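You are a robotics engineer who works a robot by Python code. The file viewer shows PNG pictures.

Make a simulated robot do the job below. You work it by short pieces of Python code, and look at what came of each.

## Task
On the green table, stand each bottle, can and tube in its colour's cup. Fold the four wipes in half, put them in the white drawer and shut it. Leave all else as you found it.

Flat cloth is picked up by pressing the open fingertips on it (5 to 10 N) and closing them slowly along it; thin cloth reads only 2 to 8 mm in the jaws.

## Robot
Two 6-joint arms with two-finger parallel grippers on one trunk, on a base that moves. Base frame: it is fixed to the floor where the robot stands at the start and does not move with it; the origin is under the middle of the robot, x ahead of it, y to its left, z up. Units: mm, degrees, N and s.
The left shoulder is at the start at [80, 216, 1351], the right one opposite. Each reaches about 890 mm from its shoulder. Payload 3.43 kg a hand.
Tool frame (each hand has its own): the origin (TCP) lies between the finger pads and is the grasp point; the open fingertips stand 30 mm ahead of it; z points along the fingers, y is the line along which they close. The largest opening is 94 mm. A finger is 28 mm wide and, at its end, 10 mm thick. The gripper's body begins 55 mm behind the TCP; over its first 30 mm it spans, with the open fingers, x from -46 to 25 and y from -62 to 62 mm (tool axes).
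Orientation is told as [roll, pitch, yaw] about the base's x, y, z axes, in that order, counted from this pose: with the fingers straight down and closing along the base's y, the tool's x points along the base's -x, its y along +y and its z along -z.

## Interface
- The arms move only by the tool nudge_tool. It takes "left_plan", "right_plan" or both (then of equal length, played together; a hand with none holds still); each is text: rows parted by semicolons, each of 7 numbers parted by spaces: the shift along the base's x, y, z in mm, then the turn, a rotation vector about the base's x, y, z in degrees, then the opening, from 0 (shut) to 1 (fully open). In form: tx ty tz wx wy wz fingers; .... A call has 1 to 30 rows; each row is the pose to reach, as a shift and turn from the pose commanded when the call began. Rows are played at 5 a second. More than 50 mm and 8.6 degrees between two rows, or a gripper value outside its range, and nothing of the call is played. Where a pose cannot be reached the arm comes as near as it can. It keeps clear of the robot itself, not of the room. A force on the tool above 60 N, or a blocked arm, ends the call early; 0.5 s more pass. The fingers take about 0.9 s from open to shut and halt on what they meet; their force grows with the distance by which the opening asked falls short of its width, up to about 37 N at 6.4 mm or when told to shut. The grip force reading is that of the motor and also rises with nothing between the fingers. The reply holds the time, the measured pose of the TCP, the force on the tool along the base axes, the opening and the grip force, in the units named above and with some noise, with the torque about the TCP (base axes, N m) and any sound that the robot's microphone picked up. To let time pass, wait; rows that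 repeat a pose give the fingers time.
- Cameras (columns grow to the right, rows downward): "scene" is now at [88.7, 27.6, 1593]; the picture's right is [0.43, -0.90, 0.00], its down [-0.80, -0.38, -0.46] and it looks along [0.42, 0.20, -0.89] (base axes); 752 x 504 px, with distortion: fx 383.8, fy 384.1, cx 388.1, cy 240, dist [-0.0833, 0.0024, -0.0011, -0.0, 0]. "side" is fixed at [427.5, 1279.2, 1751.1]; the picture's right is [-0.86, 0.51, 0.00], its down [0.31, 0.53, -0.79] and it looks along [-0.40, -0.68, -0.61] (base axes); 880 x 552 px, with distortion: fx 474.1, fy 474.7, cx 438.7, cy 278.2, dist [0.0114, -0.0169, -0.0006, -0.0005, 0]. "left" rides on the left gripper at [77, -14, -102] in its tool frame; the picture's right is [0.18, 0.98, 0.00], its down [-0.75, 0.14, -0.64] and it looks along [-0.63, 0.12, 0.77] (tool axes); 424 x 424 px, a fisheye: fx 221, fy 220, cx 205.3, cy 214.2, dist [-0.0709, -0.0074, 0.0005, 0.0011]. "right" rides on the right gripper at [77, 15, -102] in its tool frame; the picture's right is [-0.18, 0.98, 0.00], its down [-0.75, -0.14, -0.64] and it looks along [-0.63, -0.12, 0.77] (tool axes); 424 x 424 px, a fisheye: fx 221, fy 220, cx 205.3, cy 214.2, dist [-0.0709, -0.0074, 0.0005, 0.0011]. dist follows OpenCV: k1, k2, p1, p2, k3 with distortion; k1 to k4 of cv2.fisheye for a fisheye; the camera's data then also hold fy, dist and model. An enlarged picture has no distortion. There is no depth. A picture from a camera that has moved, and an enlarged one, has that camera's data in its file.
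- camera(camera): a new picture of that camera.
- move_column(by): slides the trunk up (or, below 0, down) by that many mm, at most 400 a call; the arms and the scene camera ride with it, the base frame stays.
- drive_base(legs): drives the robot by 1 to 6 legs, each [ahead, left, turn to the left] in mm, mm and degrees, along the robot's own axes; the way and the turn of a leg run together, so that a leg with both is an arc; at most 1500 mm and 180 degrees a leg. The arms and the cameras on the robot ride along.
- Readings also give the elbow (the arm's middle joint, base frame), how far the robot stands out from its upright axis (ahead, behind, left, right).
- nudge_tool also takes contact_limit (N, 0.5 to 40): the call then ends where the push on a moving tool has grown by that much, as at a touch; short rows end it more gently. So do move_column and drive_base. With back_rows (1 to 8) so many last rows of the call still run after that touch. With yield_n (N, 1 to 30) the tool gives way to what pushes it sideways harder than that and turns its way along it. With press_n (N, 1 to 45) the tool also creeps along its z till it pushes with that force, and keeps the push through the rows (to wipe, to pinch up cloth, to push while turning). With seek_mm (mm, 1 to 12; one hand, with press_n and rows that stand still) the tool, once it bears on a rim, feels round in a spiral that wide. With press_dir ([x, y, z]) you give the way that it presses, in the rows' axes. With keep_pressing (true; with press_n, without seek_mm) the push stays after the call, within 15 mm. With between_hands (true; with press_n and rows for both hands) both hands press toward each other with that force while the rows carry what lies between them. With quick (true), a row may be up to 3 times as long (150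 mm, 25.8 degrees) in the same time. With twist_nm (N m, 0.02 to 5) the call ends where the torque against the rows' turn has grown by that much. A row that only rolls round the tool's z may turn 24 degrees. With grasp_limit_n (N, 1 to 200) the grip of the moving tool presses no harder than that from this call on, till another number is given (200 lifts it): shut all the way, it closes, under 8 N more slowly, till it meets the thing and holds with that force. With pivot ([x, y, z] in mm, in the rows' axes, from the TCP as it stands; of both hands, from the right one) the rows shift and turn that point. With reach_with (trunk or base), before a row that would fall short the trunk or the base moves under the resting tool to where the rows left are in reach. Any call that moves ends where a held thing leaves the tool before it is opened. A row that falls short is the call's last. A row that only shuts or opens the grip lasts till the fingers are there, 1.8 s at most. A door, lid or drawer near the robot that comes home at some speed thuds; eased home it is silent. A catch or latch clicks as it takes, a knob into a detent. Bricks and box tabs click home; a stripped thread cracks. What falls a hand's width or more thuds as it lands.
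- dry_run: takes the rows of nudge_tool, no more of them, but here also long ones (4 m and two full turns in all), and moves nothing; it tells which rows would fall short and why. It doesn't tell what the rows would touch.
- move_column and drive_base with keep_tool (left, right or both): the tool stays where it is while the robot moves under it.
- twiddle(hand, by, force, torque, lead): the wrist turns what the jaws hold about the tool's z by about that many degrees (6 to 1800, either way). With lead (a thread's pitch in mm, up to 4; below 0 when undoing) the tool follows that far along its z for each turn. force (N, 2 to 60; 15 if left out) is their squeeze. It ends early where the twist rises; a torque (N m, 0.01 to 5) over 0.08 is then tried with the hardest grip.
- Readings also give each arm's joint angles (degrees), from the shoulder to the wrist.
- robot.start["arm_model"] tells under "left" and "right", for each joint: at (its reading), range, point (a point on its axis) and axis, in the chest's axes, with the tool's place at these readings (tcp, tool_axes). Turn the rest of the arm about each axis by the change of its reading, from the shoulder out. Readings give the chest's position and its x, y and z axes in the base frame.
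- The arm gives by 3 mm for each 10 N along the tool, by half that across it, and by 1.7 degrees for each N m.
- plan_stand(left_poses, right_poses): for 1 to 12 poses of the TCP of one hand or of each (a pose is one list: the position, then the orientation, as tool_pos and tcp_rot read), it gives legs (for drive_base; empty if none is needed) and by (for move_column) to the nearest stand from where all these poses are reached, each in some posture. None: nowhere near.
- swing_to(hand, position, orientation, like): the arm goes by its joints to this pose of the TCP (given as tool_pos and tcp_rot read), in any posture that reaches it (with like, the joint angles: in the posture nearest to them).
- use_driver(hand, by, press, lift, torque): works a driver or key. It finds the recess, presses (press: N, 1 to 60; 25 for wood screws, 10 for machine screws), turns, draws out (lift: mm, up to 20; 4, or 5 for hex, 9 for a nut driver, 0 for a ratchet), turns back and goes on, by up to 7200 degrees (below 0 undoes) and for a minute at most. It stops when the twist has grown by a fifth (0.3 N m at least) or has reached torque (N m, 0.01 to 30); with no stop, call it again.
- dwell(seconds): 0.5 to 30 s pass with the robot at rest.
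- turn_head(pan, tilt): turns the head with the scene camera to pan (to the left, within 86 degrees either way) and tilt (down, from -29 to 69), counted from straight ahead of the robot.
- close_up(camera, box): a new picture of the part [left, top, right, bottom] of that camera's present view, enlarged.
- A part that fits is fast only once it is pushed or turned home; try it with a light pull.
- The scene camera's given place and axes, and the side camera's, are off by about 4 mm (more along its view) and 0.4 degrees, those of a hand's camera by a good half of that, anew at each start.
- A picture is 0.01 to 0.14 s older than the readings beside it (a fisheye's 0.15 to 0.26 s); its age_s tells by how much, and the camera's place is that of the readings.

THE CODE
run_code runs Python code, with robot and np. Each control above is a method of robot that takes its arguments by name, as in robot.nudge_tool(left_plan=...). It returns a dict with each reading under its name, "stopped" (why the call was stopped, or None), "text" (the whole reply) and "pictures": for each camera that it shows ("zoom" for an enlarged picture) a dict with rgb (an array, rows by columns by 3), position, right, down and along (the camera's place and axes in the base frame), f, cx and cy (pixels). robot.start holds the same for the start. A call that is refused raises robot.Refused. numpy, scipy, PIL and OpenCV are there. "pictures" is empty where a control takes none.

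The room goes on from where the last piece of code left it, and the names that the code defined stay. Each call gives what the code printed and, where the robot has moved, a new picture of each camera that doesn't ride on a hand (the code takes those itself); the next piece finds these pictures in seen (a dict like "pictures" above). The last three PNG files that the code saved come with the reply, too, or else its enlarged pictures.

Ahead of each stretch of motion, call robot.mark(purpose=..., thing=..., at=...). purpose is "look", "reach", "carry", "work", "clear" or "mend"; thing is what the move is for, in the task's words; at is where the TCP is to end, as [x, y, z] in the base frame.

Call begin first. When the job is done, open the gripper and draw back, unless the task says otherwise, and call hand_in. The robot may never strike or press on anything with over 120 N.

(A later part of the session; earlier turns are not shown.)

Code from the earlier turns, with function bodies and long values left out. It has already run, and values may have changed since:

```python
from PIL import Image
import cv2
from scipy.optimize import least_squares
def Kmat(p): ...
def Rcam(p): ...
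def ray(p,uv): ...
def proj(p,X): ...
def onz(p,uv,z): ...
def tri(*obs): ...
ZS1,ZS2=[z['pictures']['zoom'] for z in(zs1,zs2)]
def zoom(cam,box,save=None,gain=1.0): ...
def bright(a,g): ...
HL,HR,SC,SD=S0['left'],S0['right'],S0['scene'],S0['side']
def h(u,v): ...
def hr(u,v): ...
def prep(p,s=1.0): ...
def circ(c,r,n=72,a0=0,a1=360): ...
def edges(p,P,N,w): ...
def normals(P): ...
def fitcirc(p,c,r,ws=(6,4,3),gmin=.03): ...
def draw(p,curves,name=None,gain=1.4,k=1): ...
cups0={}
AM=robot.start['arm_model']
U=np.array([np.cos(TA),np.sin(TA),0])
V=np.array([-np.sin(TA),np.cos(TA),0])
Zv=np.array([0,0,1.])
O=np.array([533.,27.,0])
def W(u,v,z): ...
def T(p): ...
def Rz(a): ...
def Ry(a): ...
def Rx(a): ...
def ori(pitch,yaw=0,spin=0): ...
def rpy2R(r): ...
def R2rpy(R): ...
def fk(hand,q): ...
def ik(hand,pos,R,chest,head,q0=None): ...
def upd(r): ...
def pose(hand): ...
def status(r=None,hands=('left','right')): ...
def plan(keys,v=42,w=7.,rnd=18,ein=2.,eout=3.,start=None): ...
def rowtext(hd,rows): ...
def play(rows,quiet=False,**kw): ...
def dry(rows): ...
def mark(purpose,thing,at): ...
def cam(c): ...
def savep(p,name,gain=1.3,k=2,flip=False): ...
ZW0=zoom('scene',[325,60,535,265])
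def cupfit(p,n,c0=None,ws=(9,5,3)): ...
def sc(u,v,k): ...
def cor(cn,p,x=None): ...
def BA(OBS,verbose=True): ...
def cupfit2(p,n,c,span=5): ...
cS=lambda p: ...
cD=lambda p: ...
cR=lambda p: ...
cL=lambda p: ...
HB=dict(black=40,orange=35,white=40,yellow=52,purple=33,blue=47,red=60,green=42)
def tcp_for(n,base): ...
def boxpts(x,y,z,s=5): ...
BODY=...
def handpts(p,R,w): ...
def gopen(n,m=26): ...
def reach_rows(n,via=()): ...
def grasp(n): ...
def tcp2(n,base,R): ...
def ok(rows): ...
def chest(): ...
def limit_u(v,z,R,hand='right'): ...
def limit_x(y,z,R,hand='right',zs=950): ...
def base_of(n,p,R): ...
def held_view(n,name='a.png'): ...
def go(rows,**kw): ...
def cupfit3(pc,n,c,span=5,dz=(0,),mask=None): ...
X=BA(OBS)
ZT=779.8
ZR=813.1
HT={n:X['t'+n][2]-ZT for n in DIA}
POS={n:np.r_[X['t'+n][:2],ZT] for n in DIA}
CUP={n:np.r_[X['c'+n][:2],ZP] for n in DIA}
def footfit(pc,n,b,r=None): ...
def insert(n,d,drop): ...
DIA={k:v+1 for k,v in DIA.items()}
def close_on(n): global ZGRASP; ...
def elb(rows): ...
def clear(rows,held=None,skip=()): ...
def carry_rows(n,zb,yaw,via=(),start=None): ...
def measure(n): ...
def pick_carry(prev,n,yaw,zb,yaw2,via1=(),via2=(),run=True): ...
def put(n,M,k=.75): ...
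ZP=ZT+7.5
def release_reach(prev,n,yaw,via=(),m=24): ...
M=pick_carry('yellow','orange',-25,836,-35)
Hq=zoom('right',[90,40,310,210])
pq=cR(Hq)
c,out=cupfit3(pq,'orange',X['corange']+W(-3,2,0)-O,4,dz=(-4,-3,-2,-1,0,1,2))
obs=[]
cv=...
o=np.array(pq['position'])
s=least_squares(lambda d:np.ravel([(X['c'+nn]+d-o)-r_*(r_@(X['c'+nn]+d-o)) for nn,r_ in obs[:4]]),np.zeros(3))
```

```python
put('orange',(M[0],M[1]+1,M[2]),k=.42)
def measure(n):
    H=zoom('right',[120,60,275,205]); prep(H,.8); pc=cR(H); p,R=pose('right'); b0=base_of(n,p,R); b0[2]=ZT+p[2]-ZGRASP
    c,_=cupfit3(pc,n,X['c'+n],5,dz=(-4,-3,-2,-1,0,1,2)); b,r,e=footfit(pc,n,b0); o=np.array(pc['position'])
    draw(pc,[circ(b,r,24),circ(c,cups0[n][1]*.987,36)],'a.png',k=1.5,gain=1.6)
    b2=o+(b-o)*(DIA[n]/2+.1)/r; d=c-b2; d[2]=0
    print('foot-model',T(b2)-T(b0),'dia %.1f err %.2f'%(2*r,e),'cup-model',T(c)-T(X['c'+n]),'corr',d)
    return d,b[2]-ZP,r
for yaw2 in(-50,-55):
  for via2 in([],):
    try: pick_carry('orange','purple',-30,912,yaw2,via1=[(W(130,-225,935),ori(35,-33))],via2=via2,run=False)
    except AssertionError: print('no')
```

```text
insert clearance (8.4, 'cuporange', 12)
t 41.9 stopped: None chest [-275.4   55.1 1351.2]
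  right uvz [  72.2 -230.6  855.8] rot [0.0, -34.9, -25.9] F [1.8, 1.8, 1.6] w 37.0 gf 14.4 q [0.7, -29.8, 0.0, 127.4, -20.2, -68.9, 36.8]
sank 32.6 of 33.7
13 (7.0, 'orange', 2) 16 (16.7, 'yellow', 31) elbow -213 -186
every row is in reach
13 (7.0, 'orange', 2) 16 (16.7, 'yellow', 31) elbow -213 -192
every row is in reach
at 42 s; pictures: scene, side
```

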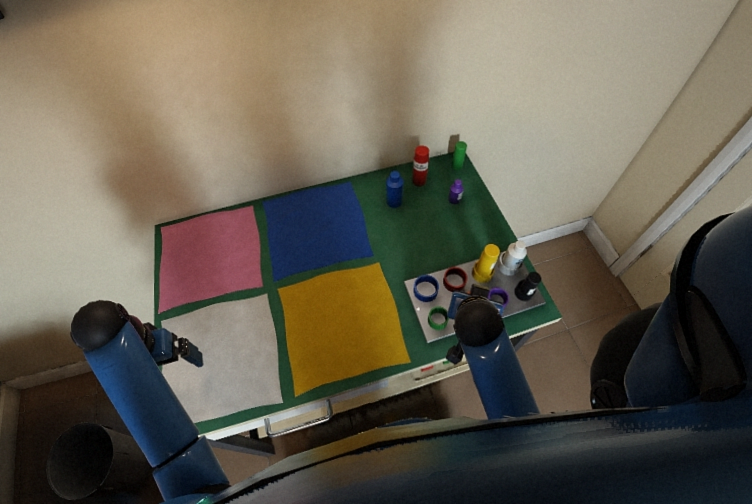

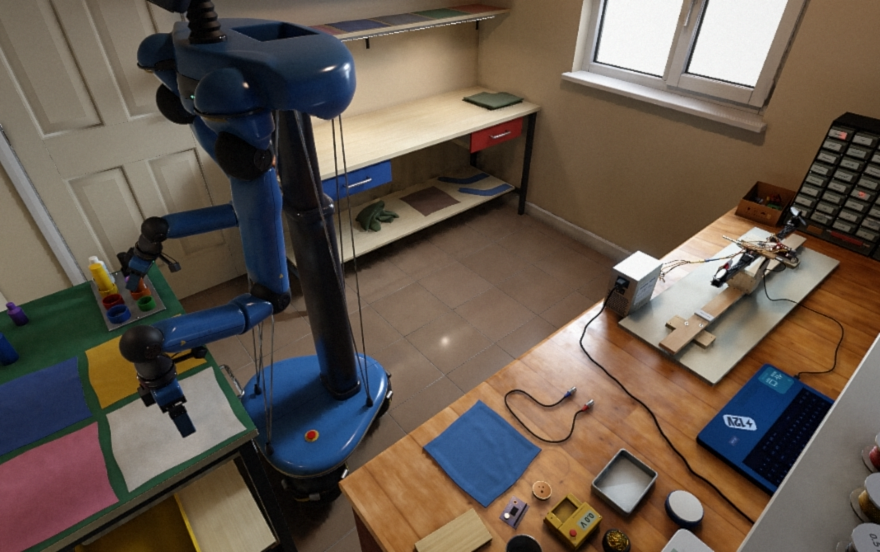

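```python
for y_ in(-48,-52,-56):
    R=ori(35,y_); print(y_,clear([(tcp2('purple',CUP['purple']+Zv*z,R),R,(34+17)/94) for z in(0,20,40,60)],None,('purple',)),clear([(tcp2('purple',CUP['purple']+Zv*z,R),R,(34+17)/94) for z in(8,20,40,60)],None,('purple',)),elb({'right':[(tcp2('purple',CUP['purple'],R),R,0)]}))
M=pick_carry('orange','purple',-30,912,-52,via1=[(W(130,-225,935),ori(35,-33))])
```

```text
-48 (6.9, 'cuppurple', 0) (12.9, 'orange', 0) [-182]
-52 (6.9, 'cuppurple', 0) (14.8, 'cuppurple', 0) [-187]
-56 (6.9, 'cuppurple', 0) (14.8, 'cuppurple', 0) [-192]
13 (7.0, 'orange', 2) 16 (16.7, 'yellow', 31) elbow -213 -188
every row is in reach
t 45.8 stopped: None chest [-275.3   54.9 1351.1]
  right uvz [ 381.1 -333.   845.4] rot [-0.1, -34.9, -20.6] F [1.0, 1.9, -1.4] w 57.8 gf 0.1 q [13.3, 21.9, 0.0, 72.1, -10.8, -60.7, 19.0]
off [-0.1  0.5  0. ]
t 46.9 stopped: None chest [-275.3   55.  1351.1]
  right uvz [ 381.4 -332.9  846.3] rot [-0.2, -34.9, -20.6] F [1.0, 2.2, -0.7] w 33.1 gf 17.9 q [13.3, 21.9, 0.0, 72.2, -10.9, -60.8, 19.0]
t 50.6 stopped: None chest [-275.3   54.9 1351.1]
  right uvz [  73.2 -302.6  886.1] rot [0.0, -34.9, -42.5] F [-0.1, 1.2, -0.2] w 33.1 gf 17.5 q [14.1, -24.0, 0.0, 129.5, -20.9, -77.4, 37.0]
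foot-model [-0.4 -0.1 -0. ] dia 34.2 err 0.16 cup-model [-0.6  2.6  0. ] corr [0.4 2.6 0. ]
at 51 s; pictures: scene, side, a.png
```

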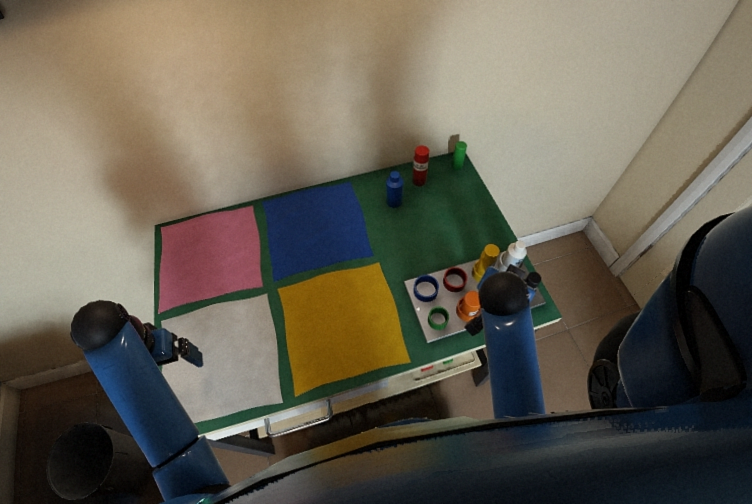

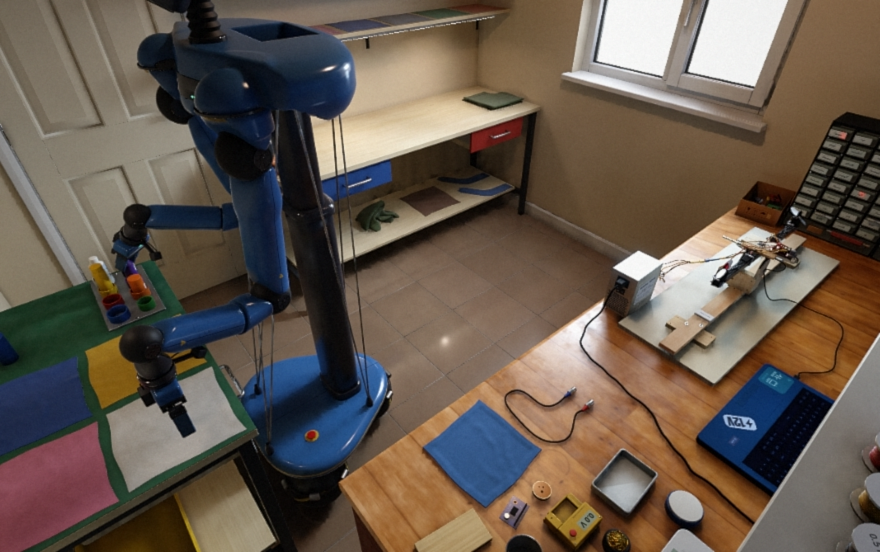

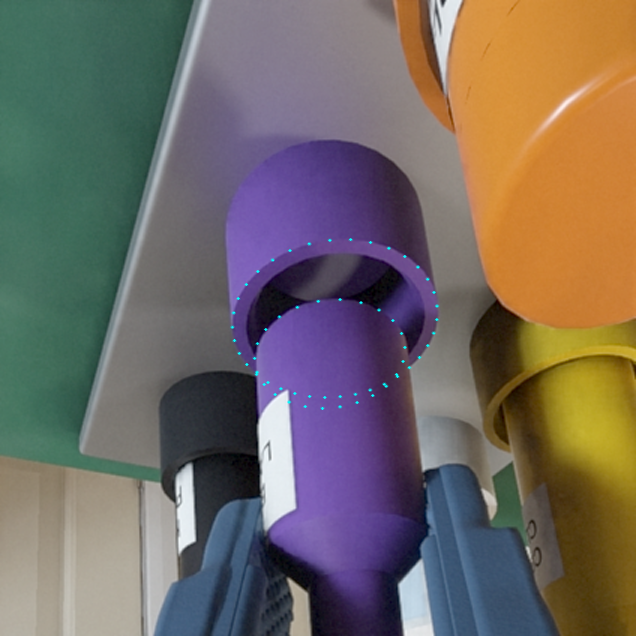

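```python
put('purple',M,k=.8)
M=pick_carry('purple','red',-15,836,-25,via1=[(W(90,-295,950),ori(35,-48)),(W(230,-280,955),ori(35,-30))])
```

```text
insert clearance (7.8, 'cuppurple', 12)
t 52.4 stopped: None chest [-275.3   54.9 1351.1]
  right uvz [  74.4 -301.2  854.2] rot [0.0, -34.9, -42.5] F [0.7, 2.6, 0.7] w 33.1 gf 17.7 q [13.6, -24.4, 0.0, 124.1, -21.7, -72.0, 39.6]
sank 31.9 of 32.0
16 (7.1, 'purple', 2) 12 (18.3, 'yellow', 33) elbow -188 -209
every row is in reach
t 56.8 stopped: None chest [-275.1   54.8 1351.1]
  right uvz [ 473.  -267.4  872.9] rot [0.3, -34.9, -6.1] F [-0.1, 1.6, 0.2] w 64.1 gf 0.0 q [7.8, 36.0, 0.0, 53.8, -4.9, -55.1, 8.9]
off [ 0.7 -0.1  0.5]
t 57.7 stopped: None chest [-275.2   55.  1351.1]
  right uvz [ 472.3 -267.1  872.6] rot [0.2, -34.9, -6.0] F [0.0, 2.0, 0.7] w 41.3 gf 28.9 q [7.7, 35.9, 0.0, 53.9, -5.0, -55.2, 9.0]
t 60.7 stopped: None chest [-275.4   54.8 1351.1]
  right uvz [ 148.5 -233.   913.9] rot [-0.4, -34.9, -15.5] F [0.7, 0.2, -1.4] w 41.3 gf 28.7 q [5.1, -16.6, 0.0, 129.4, -11.6, -79.8, 18.4]
foot-model [-0.1  0.1  0.5] dia 40.4 err 0.09 cup-model [-0.4  1.7  1. ] corr [-0.6  1.4  0. ]
at 61 s; pictures: scene, side, a.png
```

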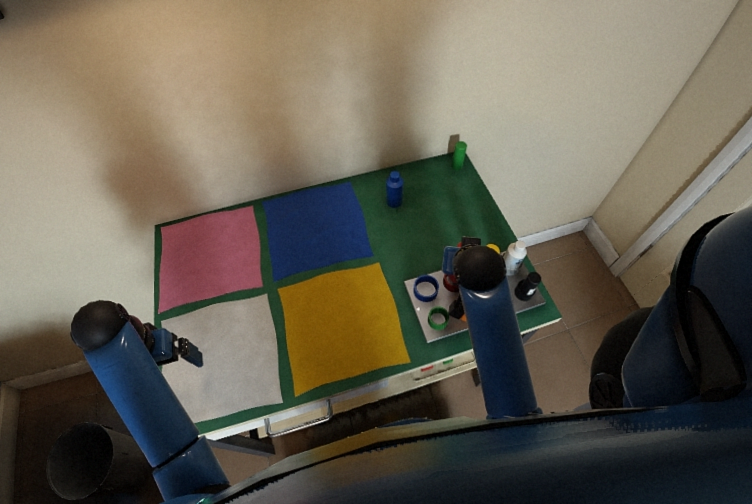

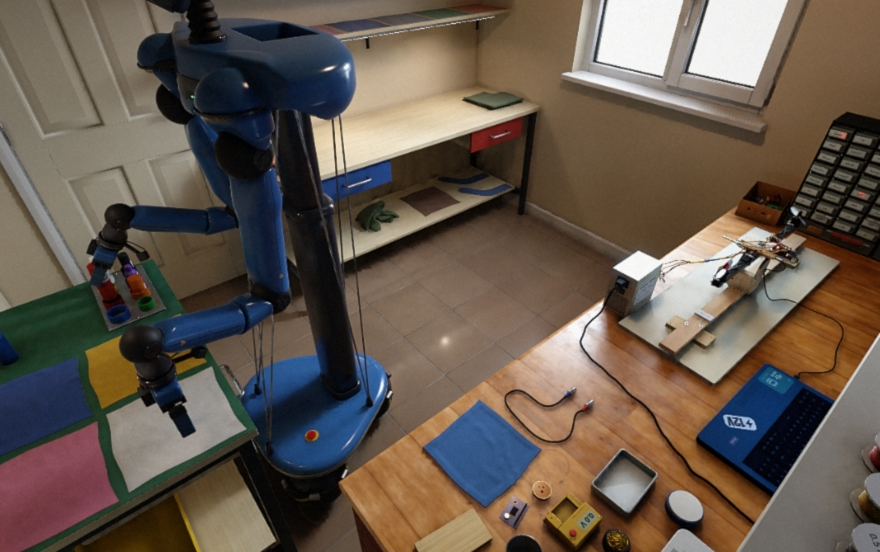

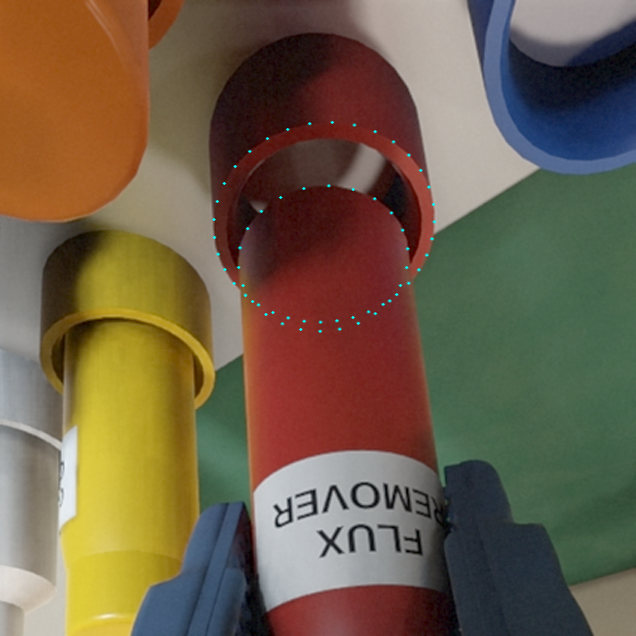

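```python
put('red',M,k=.9)
TILT={k_:35 for k_ in DIA}; TILT['green']=42; HB['green']=46
def release_reach(prev,n,yaw,via=(),m=24):
    p,R=pose('right'); Rn=ori(TILT[n],yaw); g=tcp2(n,POS[n],Rn); go_=(DIA[prev]+17)/94
    a=p+Zv*(HT[prev]-HB[prev]+26)-R[:,2]*[1,1,0]*6
    back=(HT[n]-HB[n]+18)/np.cos(np.radians(35)); pre=g-back*Rn[:,2]
    keys=[(a,R,go_)]+list(via)+[(pre,Rn,(DIA[n]+m)/94),(g,Rn,(DIA[n]+m)/94)]
    return {'right':[(p,R,go_)]},plan({'right':keys},eout=3.5,start={'right':(p,R,go_)})
def carry_rows(n,zb,yaw,via=(),start=None):
    p,R=pose('right') if start is None else start; Rn=ori(TILT[n],yaw); q=tcp2(n,CUP[n]+Zv*(ZR-ZP+8),Rn); up=zb-ZT
    return plan({'right':[(p+Zv*up,R)]+list(via)+[(np.r_[q[:2],max(p[2]+up,q[2]+12)],Rn),(q,Rn)]},rnd=20,start={'right':(p,R,(DIA[n]-4)/94)})
v1=[(W(230,-262,965),ori(37,-24))]; v2=[(W(290,-200,913),ori(42,-20)),(W(170,-152,913),ori(42,-18))]
pick_carry('red','green',-22,836,-18,via1=v1,via2=v2,run=False)
R=ori(42,-22); print(ik('right',tcp2('green',POS['green'],R),R,*chest()))
R=ori(42,-18); print(clear([(tcp2('green',CUP['green']+Zv*z,R),R,(32+17)/94) for z in(0,20,40,60)],None,('green',)),ok({'right':[(W(170,-152,913),R,.3),(tcp2('green',CUP['green']+Zv*40,R),R,.3),(tcp2('green',CUP['green'],R),R,.3)]}))
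```

```text
insert clearance (15.8, 'yellow', 12)
t 62.5 stopped: None chest [-275.2   54.8 1351.1]
  right uvz [ 148.9 -231.4  880.4] rot [-0.5, -35.0, -15.5] F [0.0, 0.8, 0.4] w 41.3 gf 28.8 q [4.7, -17.9, 0.0, 124.2, -12.2, -73.4, 20.1]
sank 33.5 of 33.5
15 (6.7, 'red', 0) 17 (21.4, 'cupblue', 41) elbow -209 -214
every row is in reach
(array([ 17.5,  46.8,   0. ,  27.7,  -5.4, -32.7,   7.8]), np.float64(2.0686643750302865e-12))
(11.9, 'orange', 0) (True, 'every row is in reach')
at 62 s; pictures: scene, side
```

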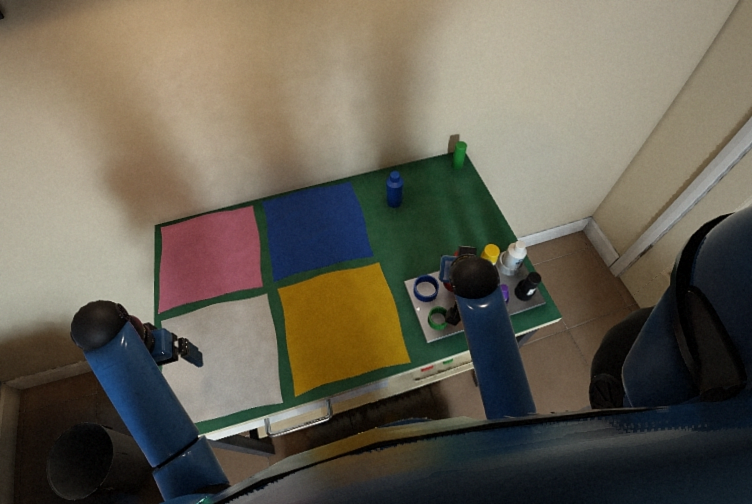

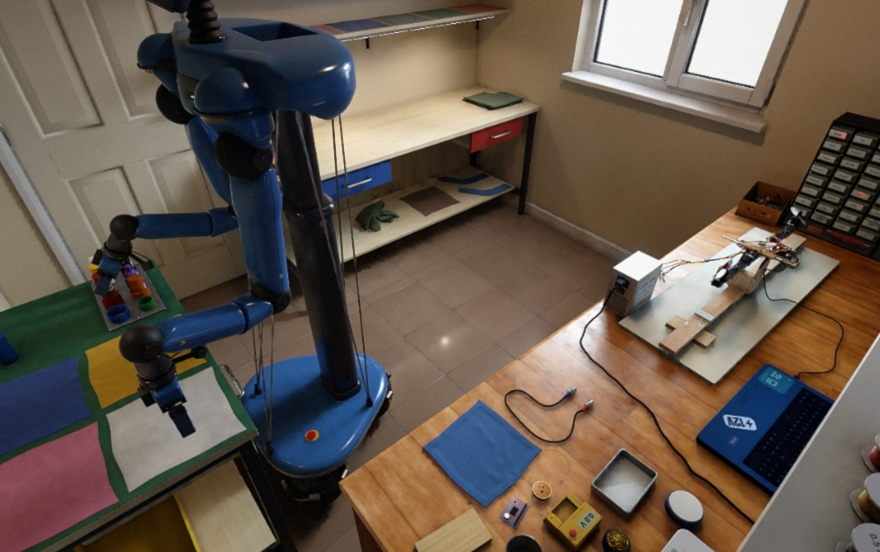

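```python
M=pick_carry('red','green',-22,836,-18,via1=v1,via2=v2)
```

```text
15 (6.7, 'red', 0) 17 (21.4, 'cupblue', 41) elbow -209 -214
every row is in reach
t 66.7 stopped: None chest [-275.3   54.9 1351.1]
  right uvz [ 490.  -390.3  858.6] rot [0.3, -42.1, -13.0] F [2.0, 1.9, -1.3] w 57.4 gf 0.1 q [17.6, 46.6, 0.0, 28.3, -5.0, -33.1, 7.5]
off [ 0.2 -0.6  1. ]
t 68.0 stopped: None chest [-275.2   54.8 1351.1]
  right uvz [ 490.4 -390.4  857.9] rot [0.3, -42.0, -13.0] F [0.7, 0.8, -0.9] w 34.1 gf 35.6 q [17.6, 47.0, 0.0, 27.6, -5.1, -32.7, 7.6]
t 71.7 stopped: None chest [-275.2   54.8 1351.1]
  right uvz [  71.3 -161.6  898.8] rot [0.1, -42.3, -8.9] F [1.0, 1.5, -1.3] w 33.8 gf 36.2 q [-17.2, -35.0, 0.0, 134.8, -25.2, -65.3, 38.7]
foot-model [1.6 0.5 1. ] dia 32.5 err 0.17 cup-model [-3.1  1.6 -2. ] corr [-4.8  0.1  0. ]
at 72 s; pictures: scene, side, a.png
```

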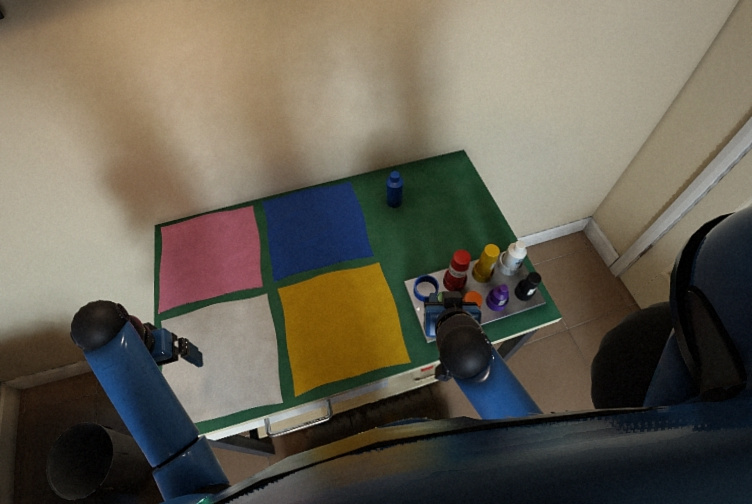

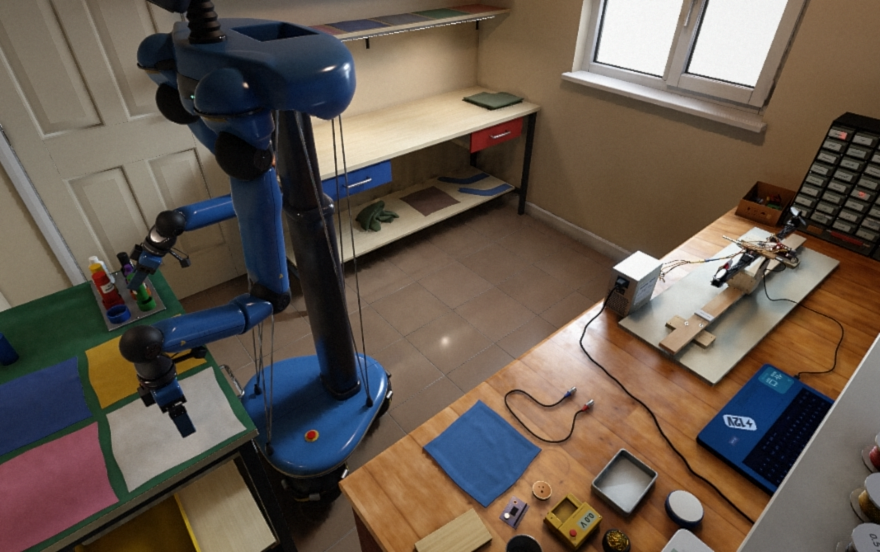

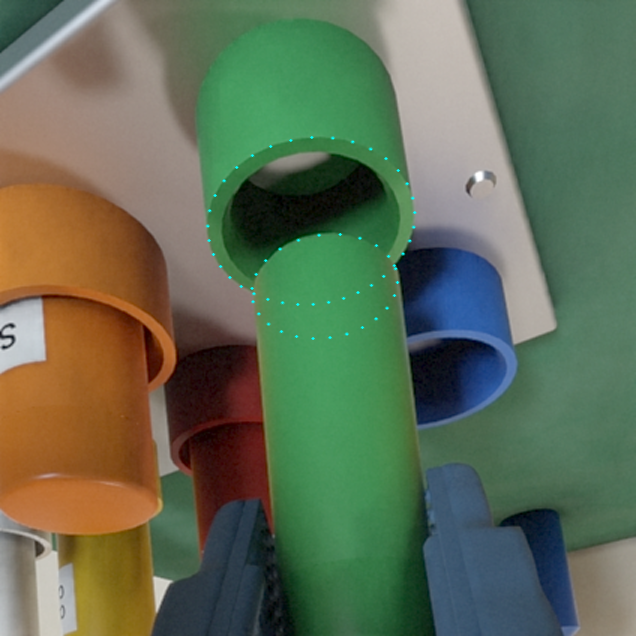

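```python
put('green',(M[0],M[1]+1.5,M[2]),k=.85)
M=pick_carry('green','blue',-12,836,-18,via1=[(W(130,-150,945),ori(39,-16))])
```

```text
insert clearance (18.8, 'cupgreen', 12)
t 73.5 stopped: None chest [-275.3   55.  1351.1]
  right uvz [  67.4 -160.6  865. ] rot [0.1, -42.4, -8.9] F [1.2, 0.8, -1.5] w 33.8 gf 35.8 q [-18.1, -35.6, 0.0, 128.9, -27.3, -59.9, 42.8]
sank 33.8 of 34.6
14 (8.2, 'green', 2) 11 (10.1, 'red', 30) elbow -209 -211
every row is in reach
t 77.3 stopped: None chest [-275.3   54.9 1351.1]
  right uvz [ 424.6 -178.7  860.6] rot [-0.1, -35.1, -2.8] F [0.4, -0.2, -0.3] w 67.9 gf 0.1 q [-0.9, 24.8, 0.0, 70.2, -8.5, -60.9, 14.7]
off [ 1.  -0.5  1.2]
t 78.6 stopped: None chest [-275.4   55.  1351.1]
  right uvz [ 424.  -178.5  861.4] rot [-0.5, -35.6, -2.5] F [1.2, -0.7, 1.9] w 44.9 gf 29.0 q [-1.0, 24.4, 0.0, 70.7, -9.0, -60.5, 14.8]
t 81.3 stopped: None chest [-275.2   54.8 1351.1]
  right uvz [ 147.9 -162.4  898.7] rot [0.4, -34.6, -8.8] F [1.1, 1.8, -2.1] w 44.9 gf 28.5 q [-8.2, -18.0, 0.0, 127.7, -14.4, -78.1, 25.0]
foot-model [-1.1  2.7  1.9] dia 44.9 err 0.16 cup-model [-2.2  1.3  0. ] corr [-0.7 -1.2  0. ]
at 81 s; pictures: scene, side, a.png
```

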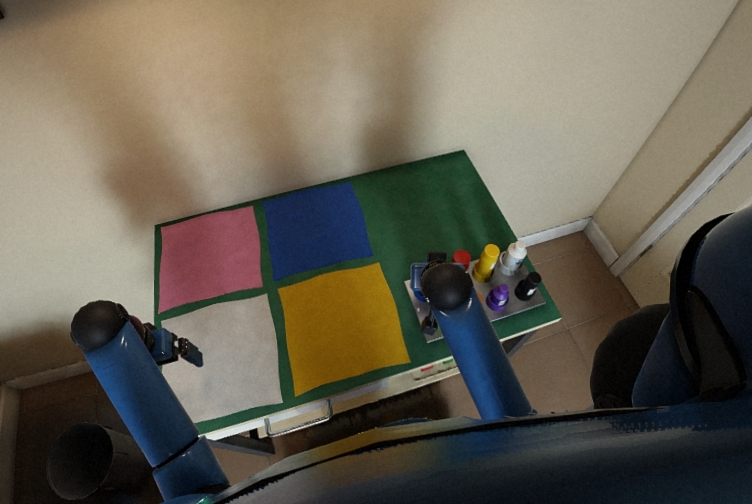

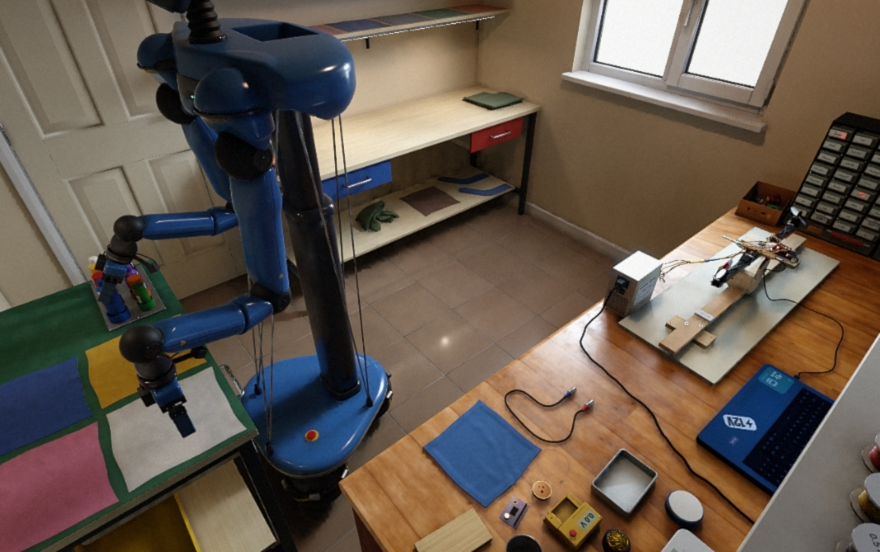

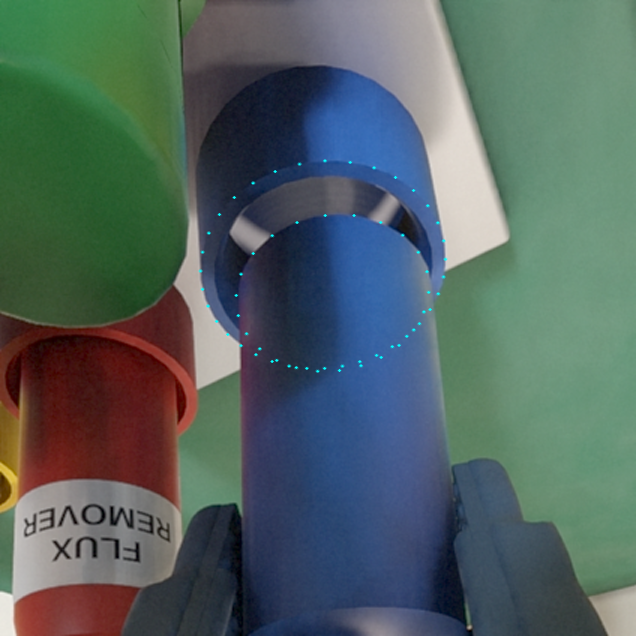

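```python
put('blue',(M[0],M[1]+1,M[2]),k=.9)
def ortho(p,u0,u1,v0,v1,z,s=1.5,gain=1.5,grid=50):
    """top view: up = away from the robot, left = left"""
    us=np.arange(u1,u0,-1/s); vs=np.arange(v1,v0,-1/s); Vv,Uu=np.meshgrid(vs,us)
    P=O+Uu[...,None]*U+Vv[...,None]*V+z*Zv; uv=proj(p,P.reshape(-1,3)).reshape(*Uu.shape,2).astype(np.float32)
    im=np.ascontiguousarray(bright(cv2.remap(p['rgb'],uv[...,0],uv[...,1],cv2.INTER_CUBIC),gain))
    if grid:
        for u in range(int(np.ceil(u0/grid))*grid,int(u1)+1,grid):
            y=int((u1-u)*s); cv2.putText(im,str(u),(2,y+4),0,.42,(255,255,255),1,cv2.LINE_AA)
            for v in range(int(np.ceil(v0/grid))*grid,int(v1)+1,grid): cv2.drawMarker(im,(int((v1-v)*s),y),(255,255,255),0,5,1)
        for v in range(int(np.ceil(v0/grid))*grid,int(v1)+1,grid): cv2.putText(im,str(v),(int((v1-v)*s)-12,im.shape[0]-4),0,.42,(255,255,255),1,cv2.LINE_AA)
    return im
ZW=zoom('scene',[140,170,430,430])
Image.fromarray(ortho(cS(ZW0),-40,590,-130,490,ZT+1)).save('a.png')
Image.fromarray(ortho(cS(ZW),-40,590,-130,490,ZT+1)).save('b.png')
zz=zoom('side',[90,390,170,470],'c.png')
```

```text
insert clearance (8.7, 'red', 12)
t 83.4 stopped: stopped in row 5 (right hand): the force on the tool changed by as much as was asked; the commanded pose now lies on the row's line, as far along as the tool got chest [-275.2   54.8 1351.1]
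  right uvz [ 147.8 -163.4  869.7] rot [0.3, -34.7, -8.7] F [0.4, 0.8, -1.1] w 44.9 gf 22.7 q [-8.0, -18.9, 0.0, 123.2, -14.8, -72.7, 26.3]
sank 29.0 of 30.5
at 83 s; pictures: scene, side, a.png, b.png, c.png
```

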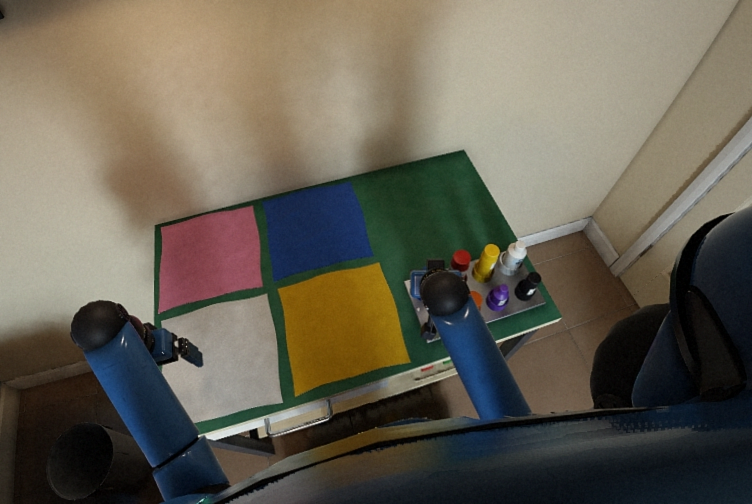

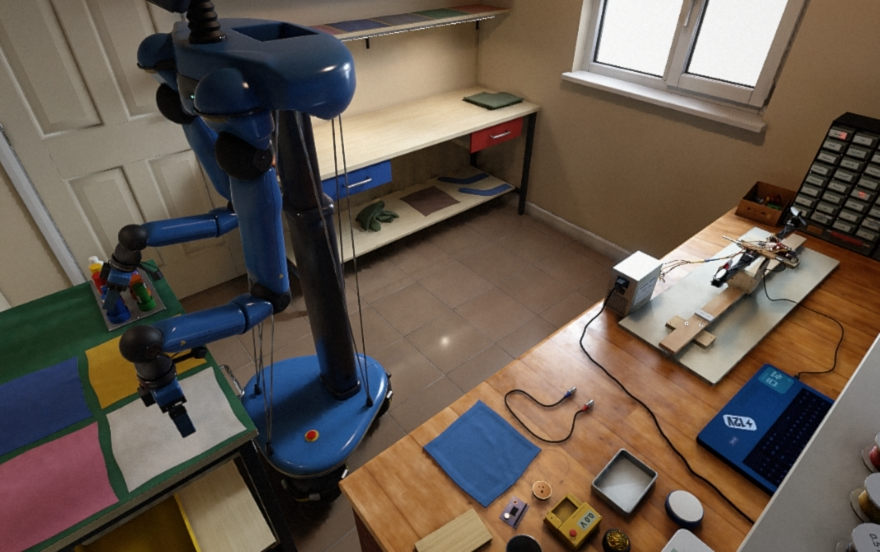

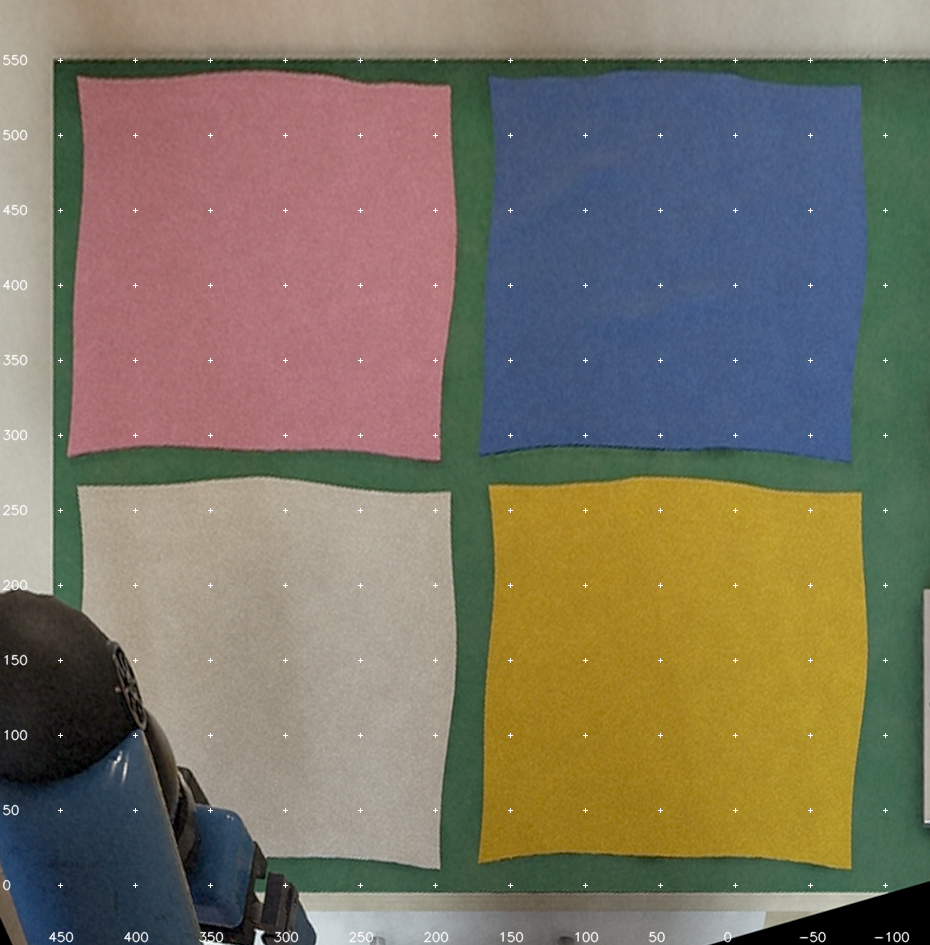

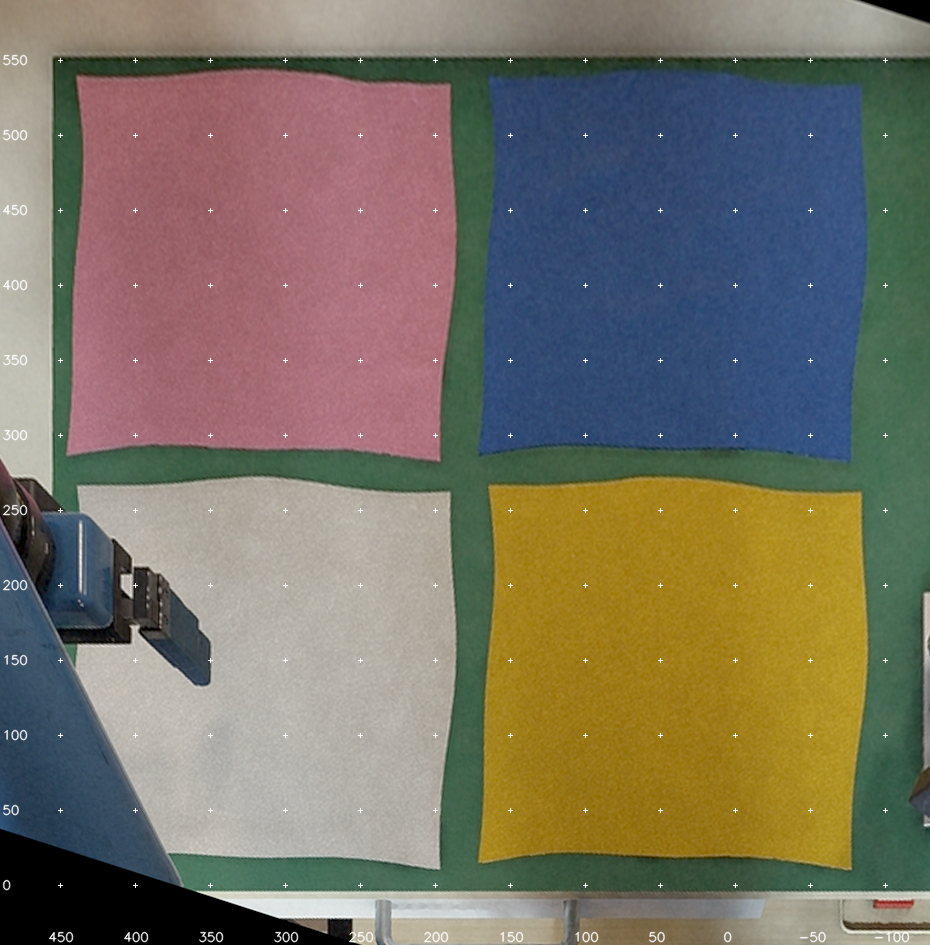

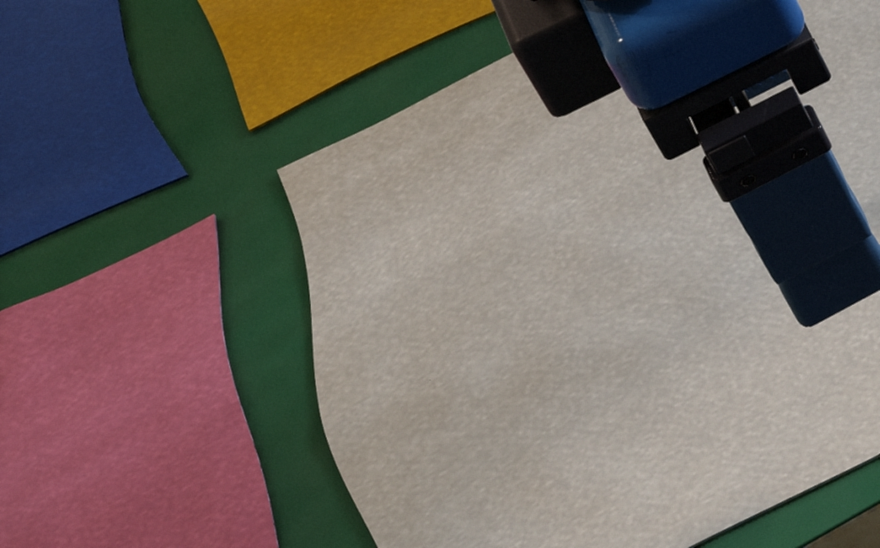

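```python
sc_=cS(seen['scene']); print('wall foot',T(onz(sc_,(530,246),0)),T(onz(sc_,(588,231),0)),T(onz(sc_,(10,390),0)))
sd_=cD(ZS2); print('cable feet',onz(sd_,(724,116),278),onz(sd_,(738,233),278))
SP={'left':-90,'right':90}; SG={'left':1,'right':-1}
def tipose(hd,u,vc,ztip,pitch,half=75):
    R=ori(pitch,0,SP[hd]); return W(u,vc+SG[hd]*half,ztip)-30*R[:,2],R
def chk(ub,vb,zs,seq,vc):
    ch=W(ub,vb,zs)
    for hd in('left','right'):
        q=None
        for nm,u,z,pt in seq:
            p,R=tipose(hd,u,vc,z,pt); q0=np.array(AM[hd]['at']); q0[6]=SP[hd]*0; q,e=ik(hd,p,R,ch,9.25,q if q is not None else q0); P=fk(hd,q)[2]
            if hd=='left' or e>.5: print('  ',hd,nm,q[[0,1,3,4,5,6]],'err %.1f'%e,'elbow',P[3],'wrist',P[5])
near=[('pinch',142,782,0),('top',175,890,25),('mid',90,865,32),('end',45,797,35)]
far=[('pinch',416,782,0),('top',320,890,20),('end',185,797,35)]
for zs in(1351,1300,1270):
    print(zs); chk(-275,55,zs,near+far,41)
```

```text
wall foot [ 539.5 -932.9    0. ] [  525.3 -1268.5     0. ] [ 553.5 1528.2    0. ]
cable feet [ 147.3 -162.6  278. ] [219.6 115.2 278. ]
1351
   left pinch [ -24.6    2.4   98.9    0.  -101.4  -65.4] err 0.0 elbow [ 127.3  193.9 -360.3] wrist [ 417.   61. -334.]
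   left top [-29.7  -3.7 121.5 -12.1 -95.7 -63.9] err 0.0 elbow [  91.9  208.8 -363.8] wrist [ 350.7   61.  -248. ]
   left mid [-43.9 -20.1 128.7 -21.6 -84.7 -48.7] err 0.0 elbow [  15.1  278.  -352.8] wrist [ 240.5   61.  -286.7]
   left end [-55.7 -27.1 119.7 -29.6 -73.5 -30.6] err 0.0 elbow [   5.7  324.6 -339.4] wrist [ 185.2   61.  -361.5]
   left pinch [-14.2  55.9  12.5   0.  -65.9 -75.8] err 25.4 elbow [ 390.8  136.9 -172.4] wrist [ 663.8   67.9 -323.8]
   left top [-19.6  19.3  93.6  -6.6 -94.  -72. ] err 0.0 elbow [ 225.4  163.9 -329.7] wrist [ 514.6   61.  -240.2]
   left end [-32.2 -10.5 107.4 -19.3 -67.5 -55. ] err 0.0 elbow [  54.7  231.5 -362.8] wrist [ 325.2   61.  -361.5]
   right pinch [-11.7  55.7  12.5   0.  -66.2 -78.3] err 20.6 elbow [ 393.5 -150.7 -173.4] wrist [ 668.8  -93.7 -325.7]
1300
   left pinch [ -24.6    3.7  106.7    0.  -110.4  -65.4] err 0.0 elbow [ 134.7  190.5 -359. ] wrist [ 417.   61. -283.]
   left top [ -29.7    0.2  127.6  -12.5 -105.3  -66. ] err 0.0 elbow [ 112.9  196.8 -362.1] wrist [ 350.7   61.  -197. ]
   left mid [-43.9 -17.4 136.3 -21.6 -94.3 -52.5] err 0.0 elbow [  27.3  266.3 -356.7] wrist [ 240.5   61.  -235.7]
   left end [-55.7 -27.  128.8 -28.6 -81.5 -35.1] err 0.0 elbow [   6.   324.2 -339.6] wrist [ 185.2   61.  -310.5]
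   left pinch [-14.2  59.9  12.5   0.  -71.8 -75.8] err 6.1 elbow [ 401.7  134.2 -149.5] wrist [ 684.3   62.7 -280.9]
   left top [ -19.6   22.1   99.1   -6.7 -102.1  -72.9] err 0.0 elbow [ 240.5  158.5 -321.7] wrist [ 514.6   61.  -189.2]
   left end [-32.2  -9.8 115.9 -18.3 -76.2 -58.2] err 0.0 elbow [  58.4  229.2 -363.2] wrist [ 325.2   61.  -310.5]
   right pinch [-11.7  59.7  12.5   0.  -72.1 -78.3] err 1.1 elbow [ 404.7 -148.4 -150.4] wrist [ 689.7  -89.3 -282.6]
1270
   left pinch [ -24.6    4.8  110.6    0.  -115.   -65.4] err 3.0 elbow [ 140.9  187.7 -357.8] wrist [ 416.1   61.4 -255.1]
   left top [ -29.7    3.1  130.6  -13.  -111.1  -67.4] err 0.0 elbow [ 129.   187.6 -359.6] wrist [ 350.7   61.  -167. ]
   left mid [ -43.9  -14.9  140.3  -21.9 -100.4  -54.9] err 0.0 elbow [  38.5  255.4 -359.5] wrist [ 240.5   61.  -205.7]
   left end [-55.7 -26.2 133.8 -28.3 -86.6 -37.9] err 0.0 elbow [   8.5  320.4 -341.3] wrist [ 185.2   61.  -280.5]
   left pinch [-14.2  56.   25.8   0.  -81.9 -75.8] err 0.0 elbow [ 391.3  136.8 -171.5] wrist [ 691.   61. -253.]
   left top [ -19.6   24.2  101.6   -6.9 -106.8  -73.5] err 0.0 elbow [ 251.6  154.5 -315.1] wrist [ 514.6   61.  -159.2]
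   left end [-32.2  -8.8 120.5 -18.  -81.5 -59.9] err 0.0 elbow [  64.   225.6 -363.6] wrist [ 325.2   61.  -280.5]
   right pinch [ -20.6    3.   112.5    0.  -115.   -69.4] err 4.3 elbow [ 132.4 -195.9 -359.8] wrist [ 415.6  -89.6 -256.1]
at 83 s; pictures: none, as the robot has not moved
```

```python
def BODYm(hand): return BODY if hand=='right' else BODY*[1,-1,1]
GO=56/94
p,R=pose('right'); gb=(44+17)/94
pr,Rr=tipose('right',142,41,ZT+10,0); pl,Rl=tipose('left',142,41,ZT+10,0); l0,L0=pose('left')
keys={'right':[(p+Zv*84-R[:,2]*[1,1,0]*6,R,gb),(W(140,-85,935),ori(22,-8,35),gb),(pr+Zv*45,ori(3,0,84),GO),(pr,Rr,GO)],
      'left':[(W(126,340,875),ori(0,0,-12),.9),(W(135,215,868),ori(0,0,-48),.75),(pl+Zv*35,ori(0,0,-86),GO),(pl,Rl,GO)]}
rows=plan(keys,w=8,start={'right':(p,R,gb),'left':(l0,L0,1.)})
print(len(rows['right']),clear(rows['right']),clear(rows['right'][6:]),ok(rows))
def foldrows(vc,uc,uend,start=None,lift=112,pit=35,g=0.,utop=None,half=75):
    """lift the pinched centre line till the wipe hangs doubled, then lay it down toward the robot"""
    utop=uend+132 if utop is None else utop
    seq=[(uc+(utop-uc)*.1,ZT+lift*.55,8),(uc+(utop-uc)*.45,ZT+lift*.97,17),(utop,ZT+lift,24)]
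    for a in(20,40,60,78,90): seq.append((utop-(utop-uend)*np.sin(np.radians(a)),ZT+17+(lift-17)*np.cos(np.radians(a)),24+(pit-24)*a/90))
    return seq
seq=foldrows(41,142,48)
test={hd:[rows[hd][i] for i in(3,7,-1)]+[tipose(hd,u,41,z,pt)+(0,) for u,z,pt in seq] for hd in('left','right')}
print(ok(test),clear(test['right'][2:]))
```

```text
19 (0.7, 'red', 0) (11.0, 'blue', 36) (True, 'every row is in reach')
(True, 'every row is in reach') (11.0, 'blue', 0)
at 83 s; pictures: scene, side
```

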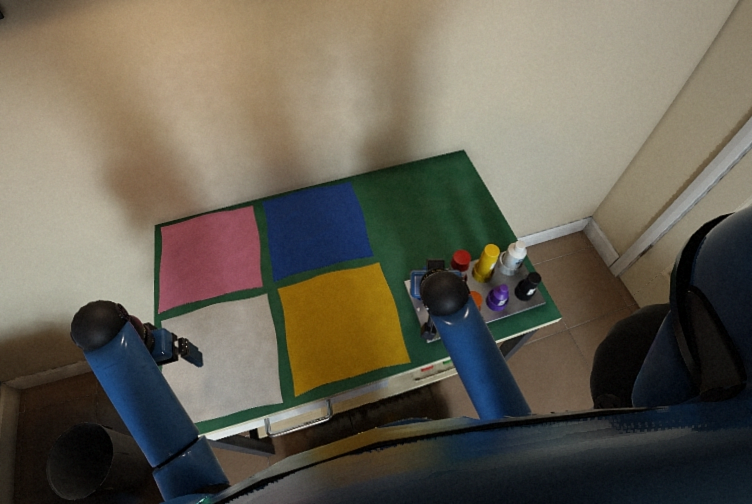

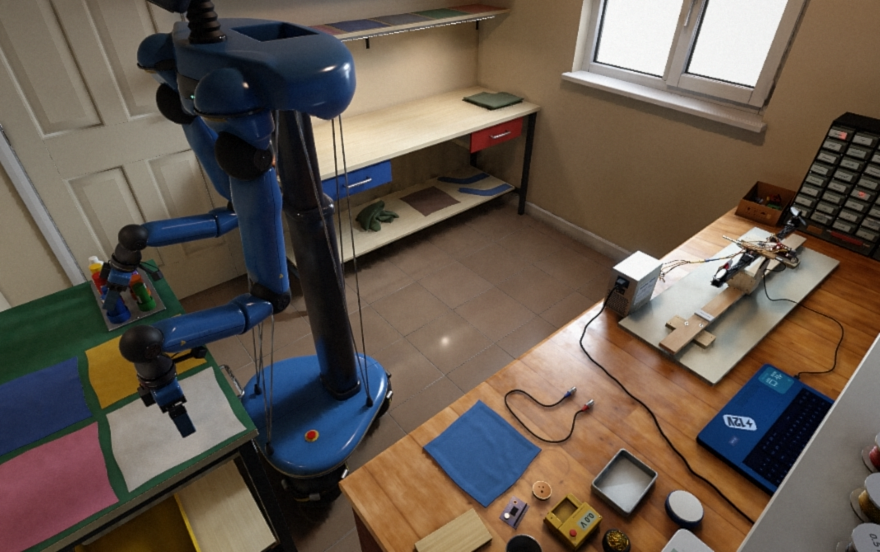

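```python
gb=54/94
keys['right']=[(p+Zv*86-R[:,2]*[1,1,0]*6+V*3,R,gb),(W(140,-85,940),ori(22,-8,35),gb),(pr+Zv*45,ori(3,0,84),GO),(pr,Rr,GO)]
rows=plan(keys,w=8,start={'right':(p,R,gb),'left':(l0,L0,1.)})
print(len(rows['right']),clear(rows['right']),clear(rows['right'][2:]),clear(rows['right'][5:]))
mark('clear','blue bottle',p); play({'right':[(p,R,gb)]},quiet=True)
mark('reach','yellow wipe',pr); r=go(rows)
def hands(name='h.png',k=1.6,gain=1.4):
    im=np.concatenate([bright(cam(c)['rgb'],gain)[::-1,::-1] for c in('left','right')],1); Image.fromarray(cv2.resize(im,None,fx=k,fy=k,interpolation=cv2.INTER_CUBIC)).save(name)
def sidez(uvz,half=70,name='s.png'):
    c=proj(cD(SD),W(*uvz)); b=[max(0,c[0]-half*1.3),max(0,c[1]-half*.9),c[0]+half*1.3,min(551,c[1]+half*.7)]; return zoom('side',b,name,1.4)
hands(); _=sidez((120,20,820),85)
```

```text
19 (3.9, 'blue', 4) (11.0, 'blue', 48) (11.0, 'blue', 39)
t 88.4 stopped: None chest [-275.5   54.8 1351.1]
  right uvz [141.7 -33.8 819.5] rot [0.1, 0.0, 99.2] F [1.2, 0.3, 0.8] w 54.0 gf 0.1 q [-20.7, 1.0, 0.0, 102.0, 0.0, -103.1, -69.3]
  left uvz [141.5 115.8 819.6] rot [0.0, 0.1, -80.8] F [1.6, -0.3, -0.3] w 55.9 gf 0.0 q [-24.6, 2.5, 0.0, 100.3, -0.1, -102.8, -65.3]
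at 88 s; pictures: scene, side, h.png, s.png
```

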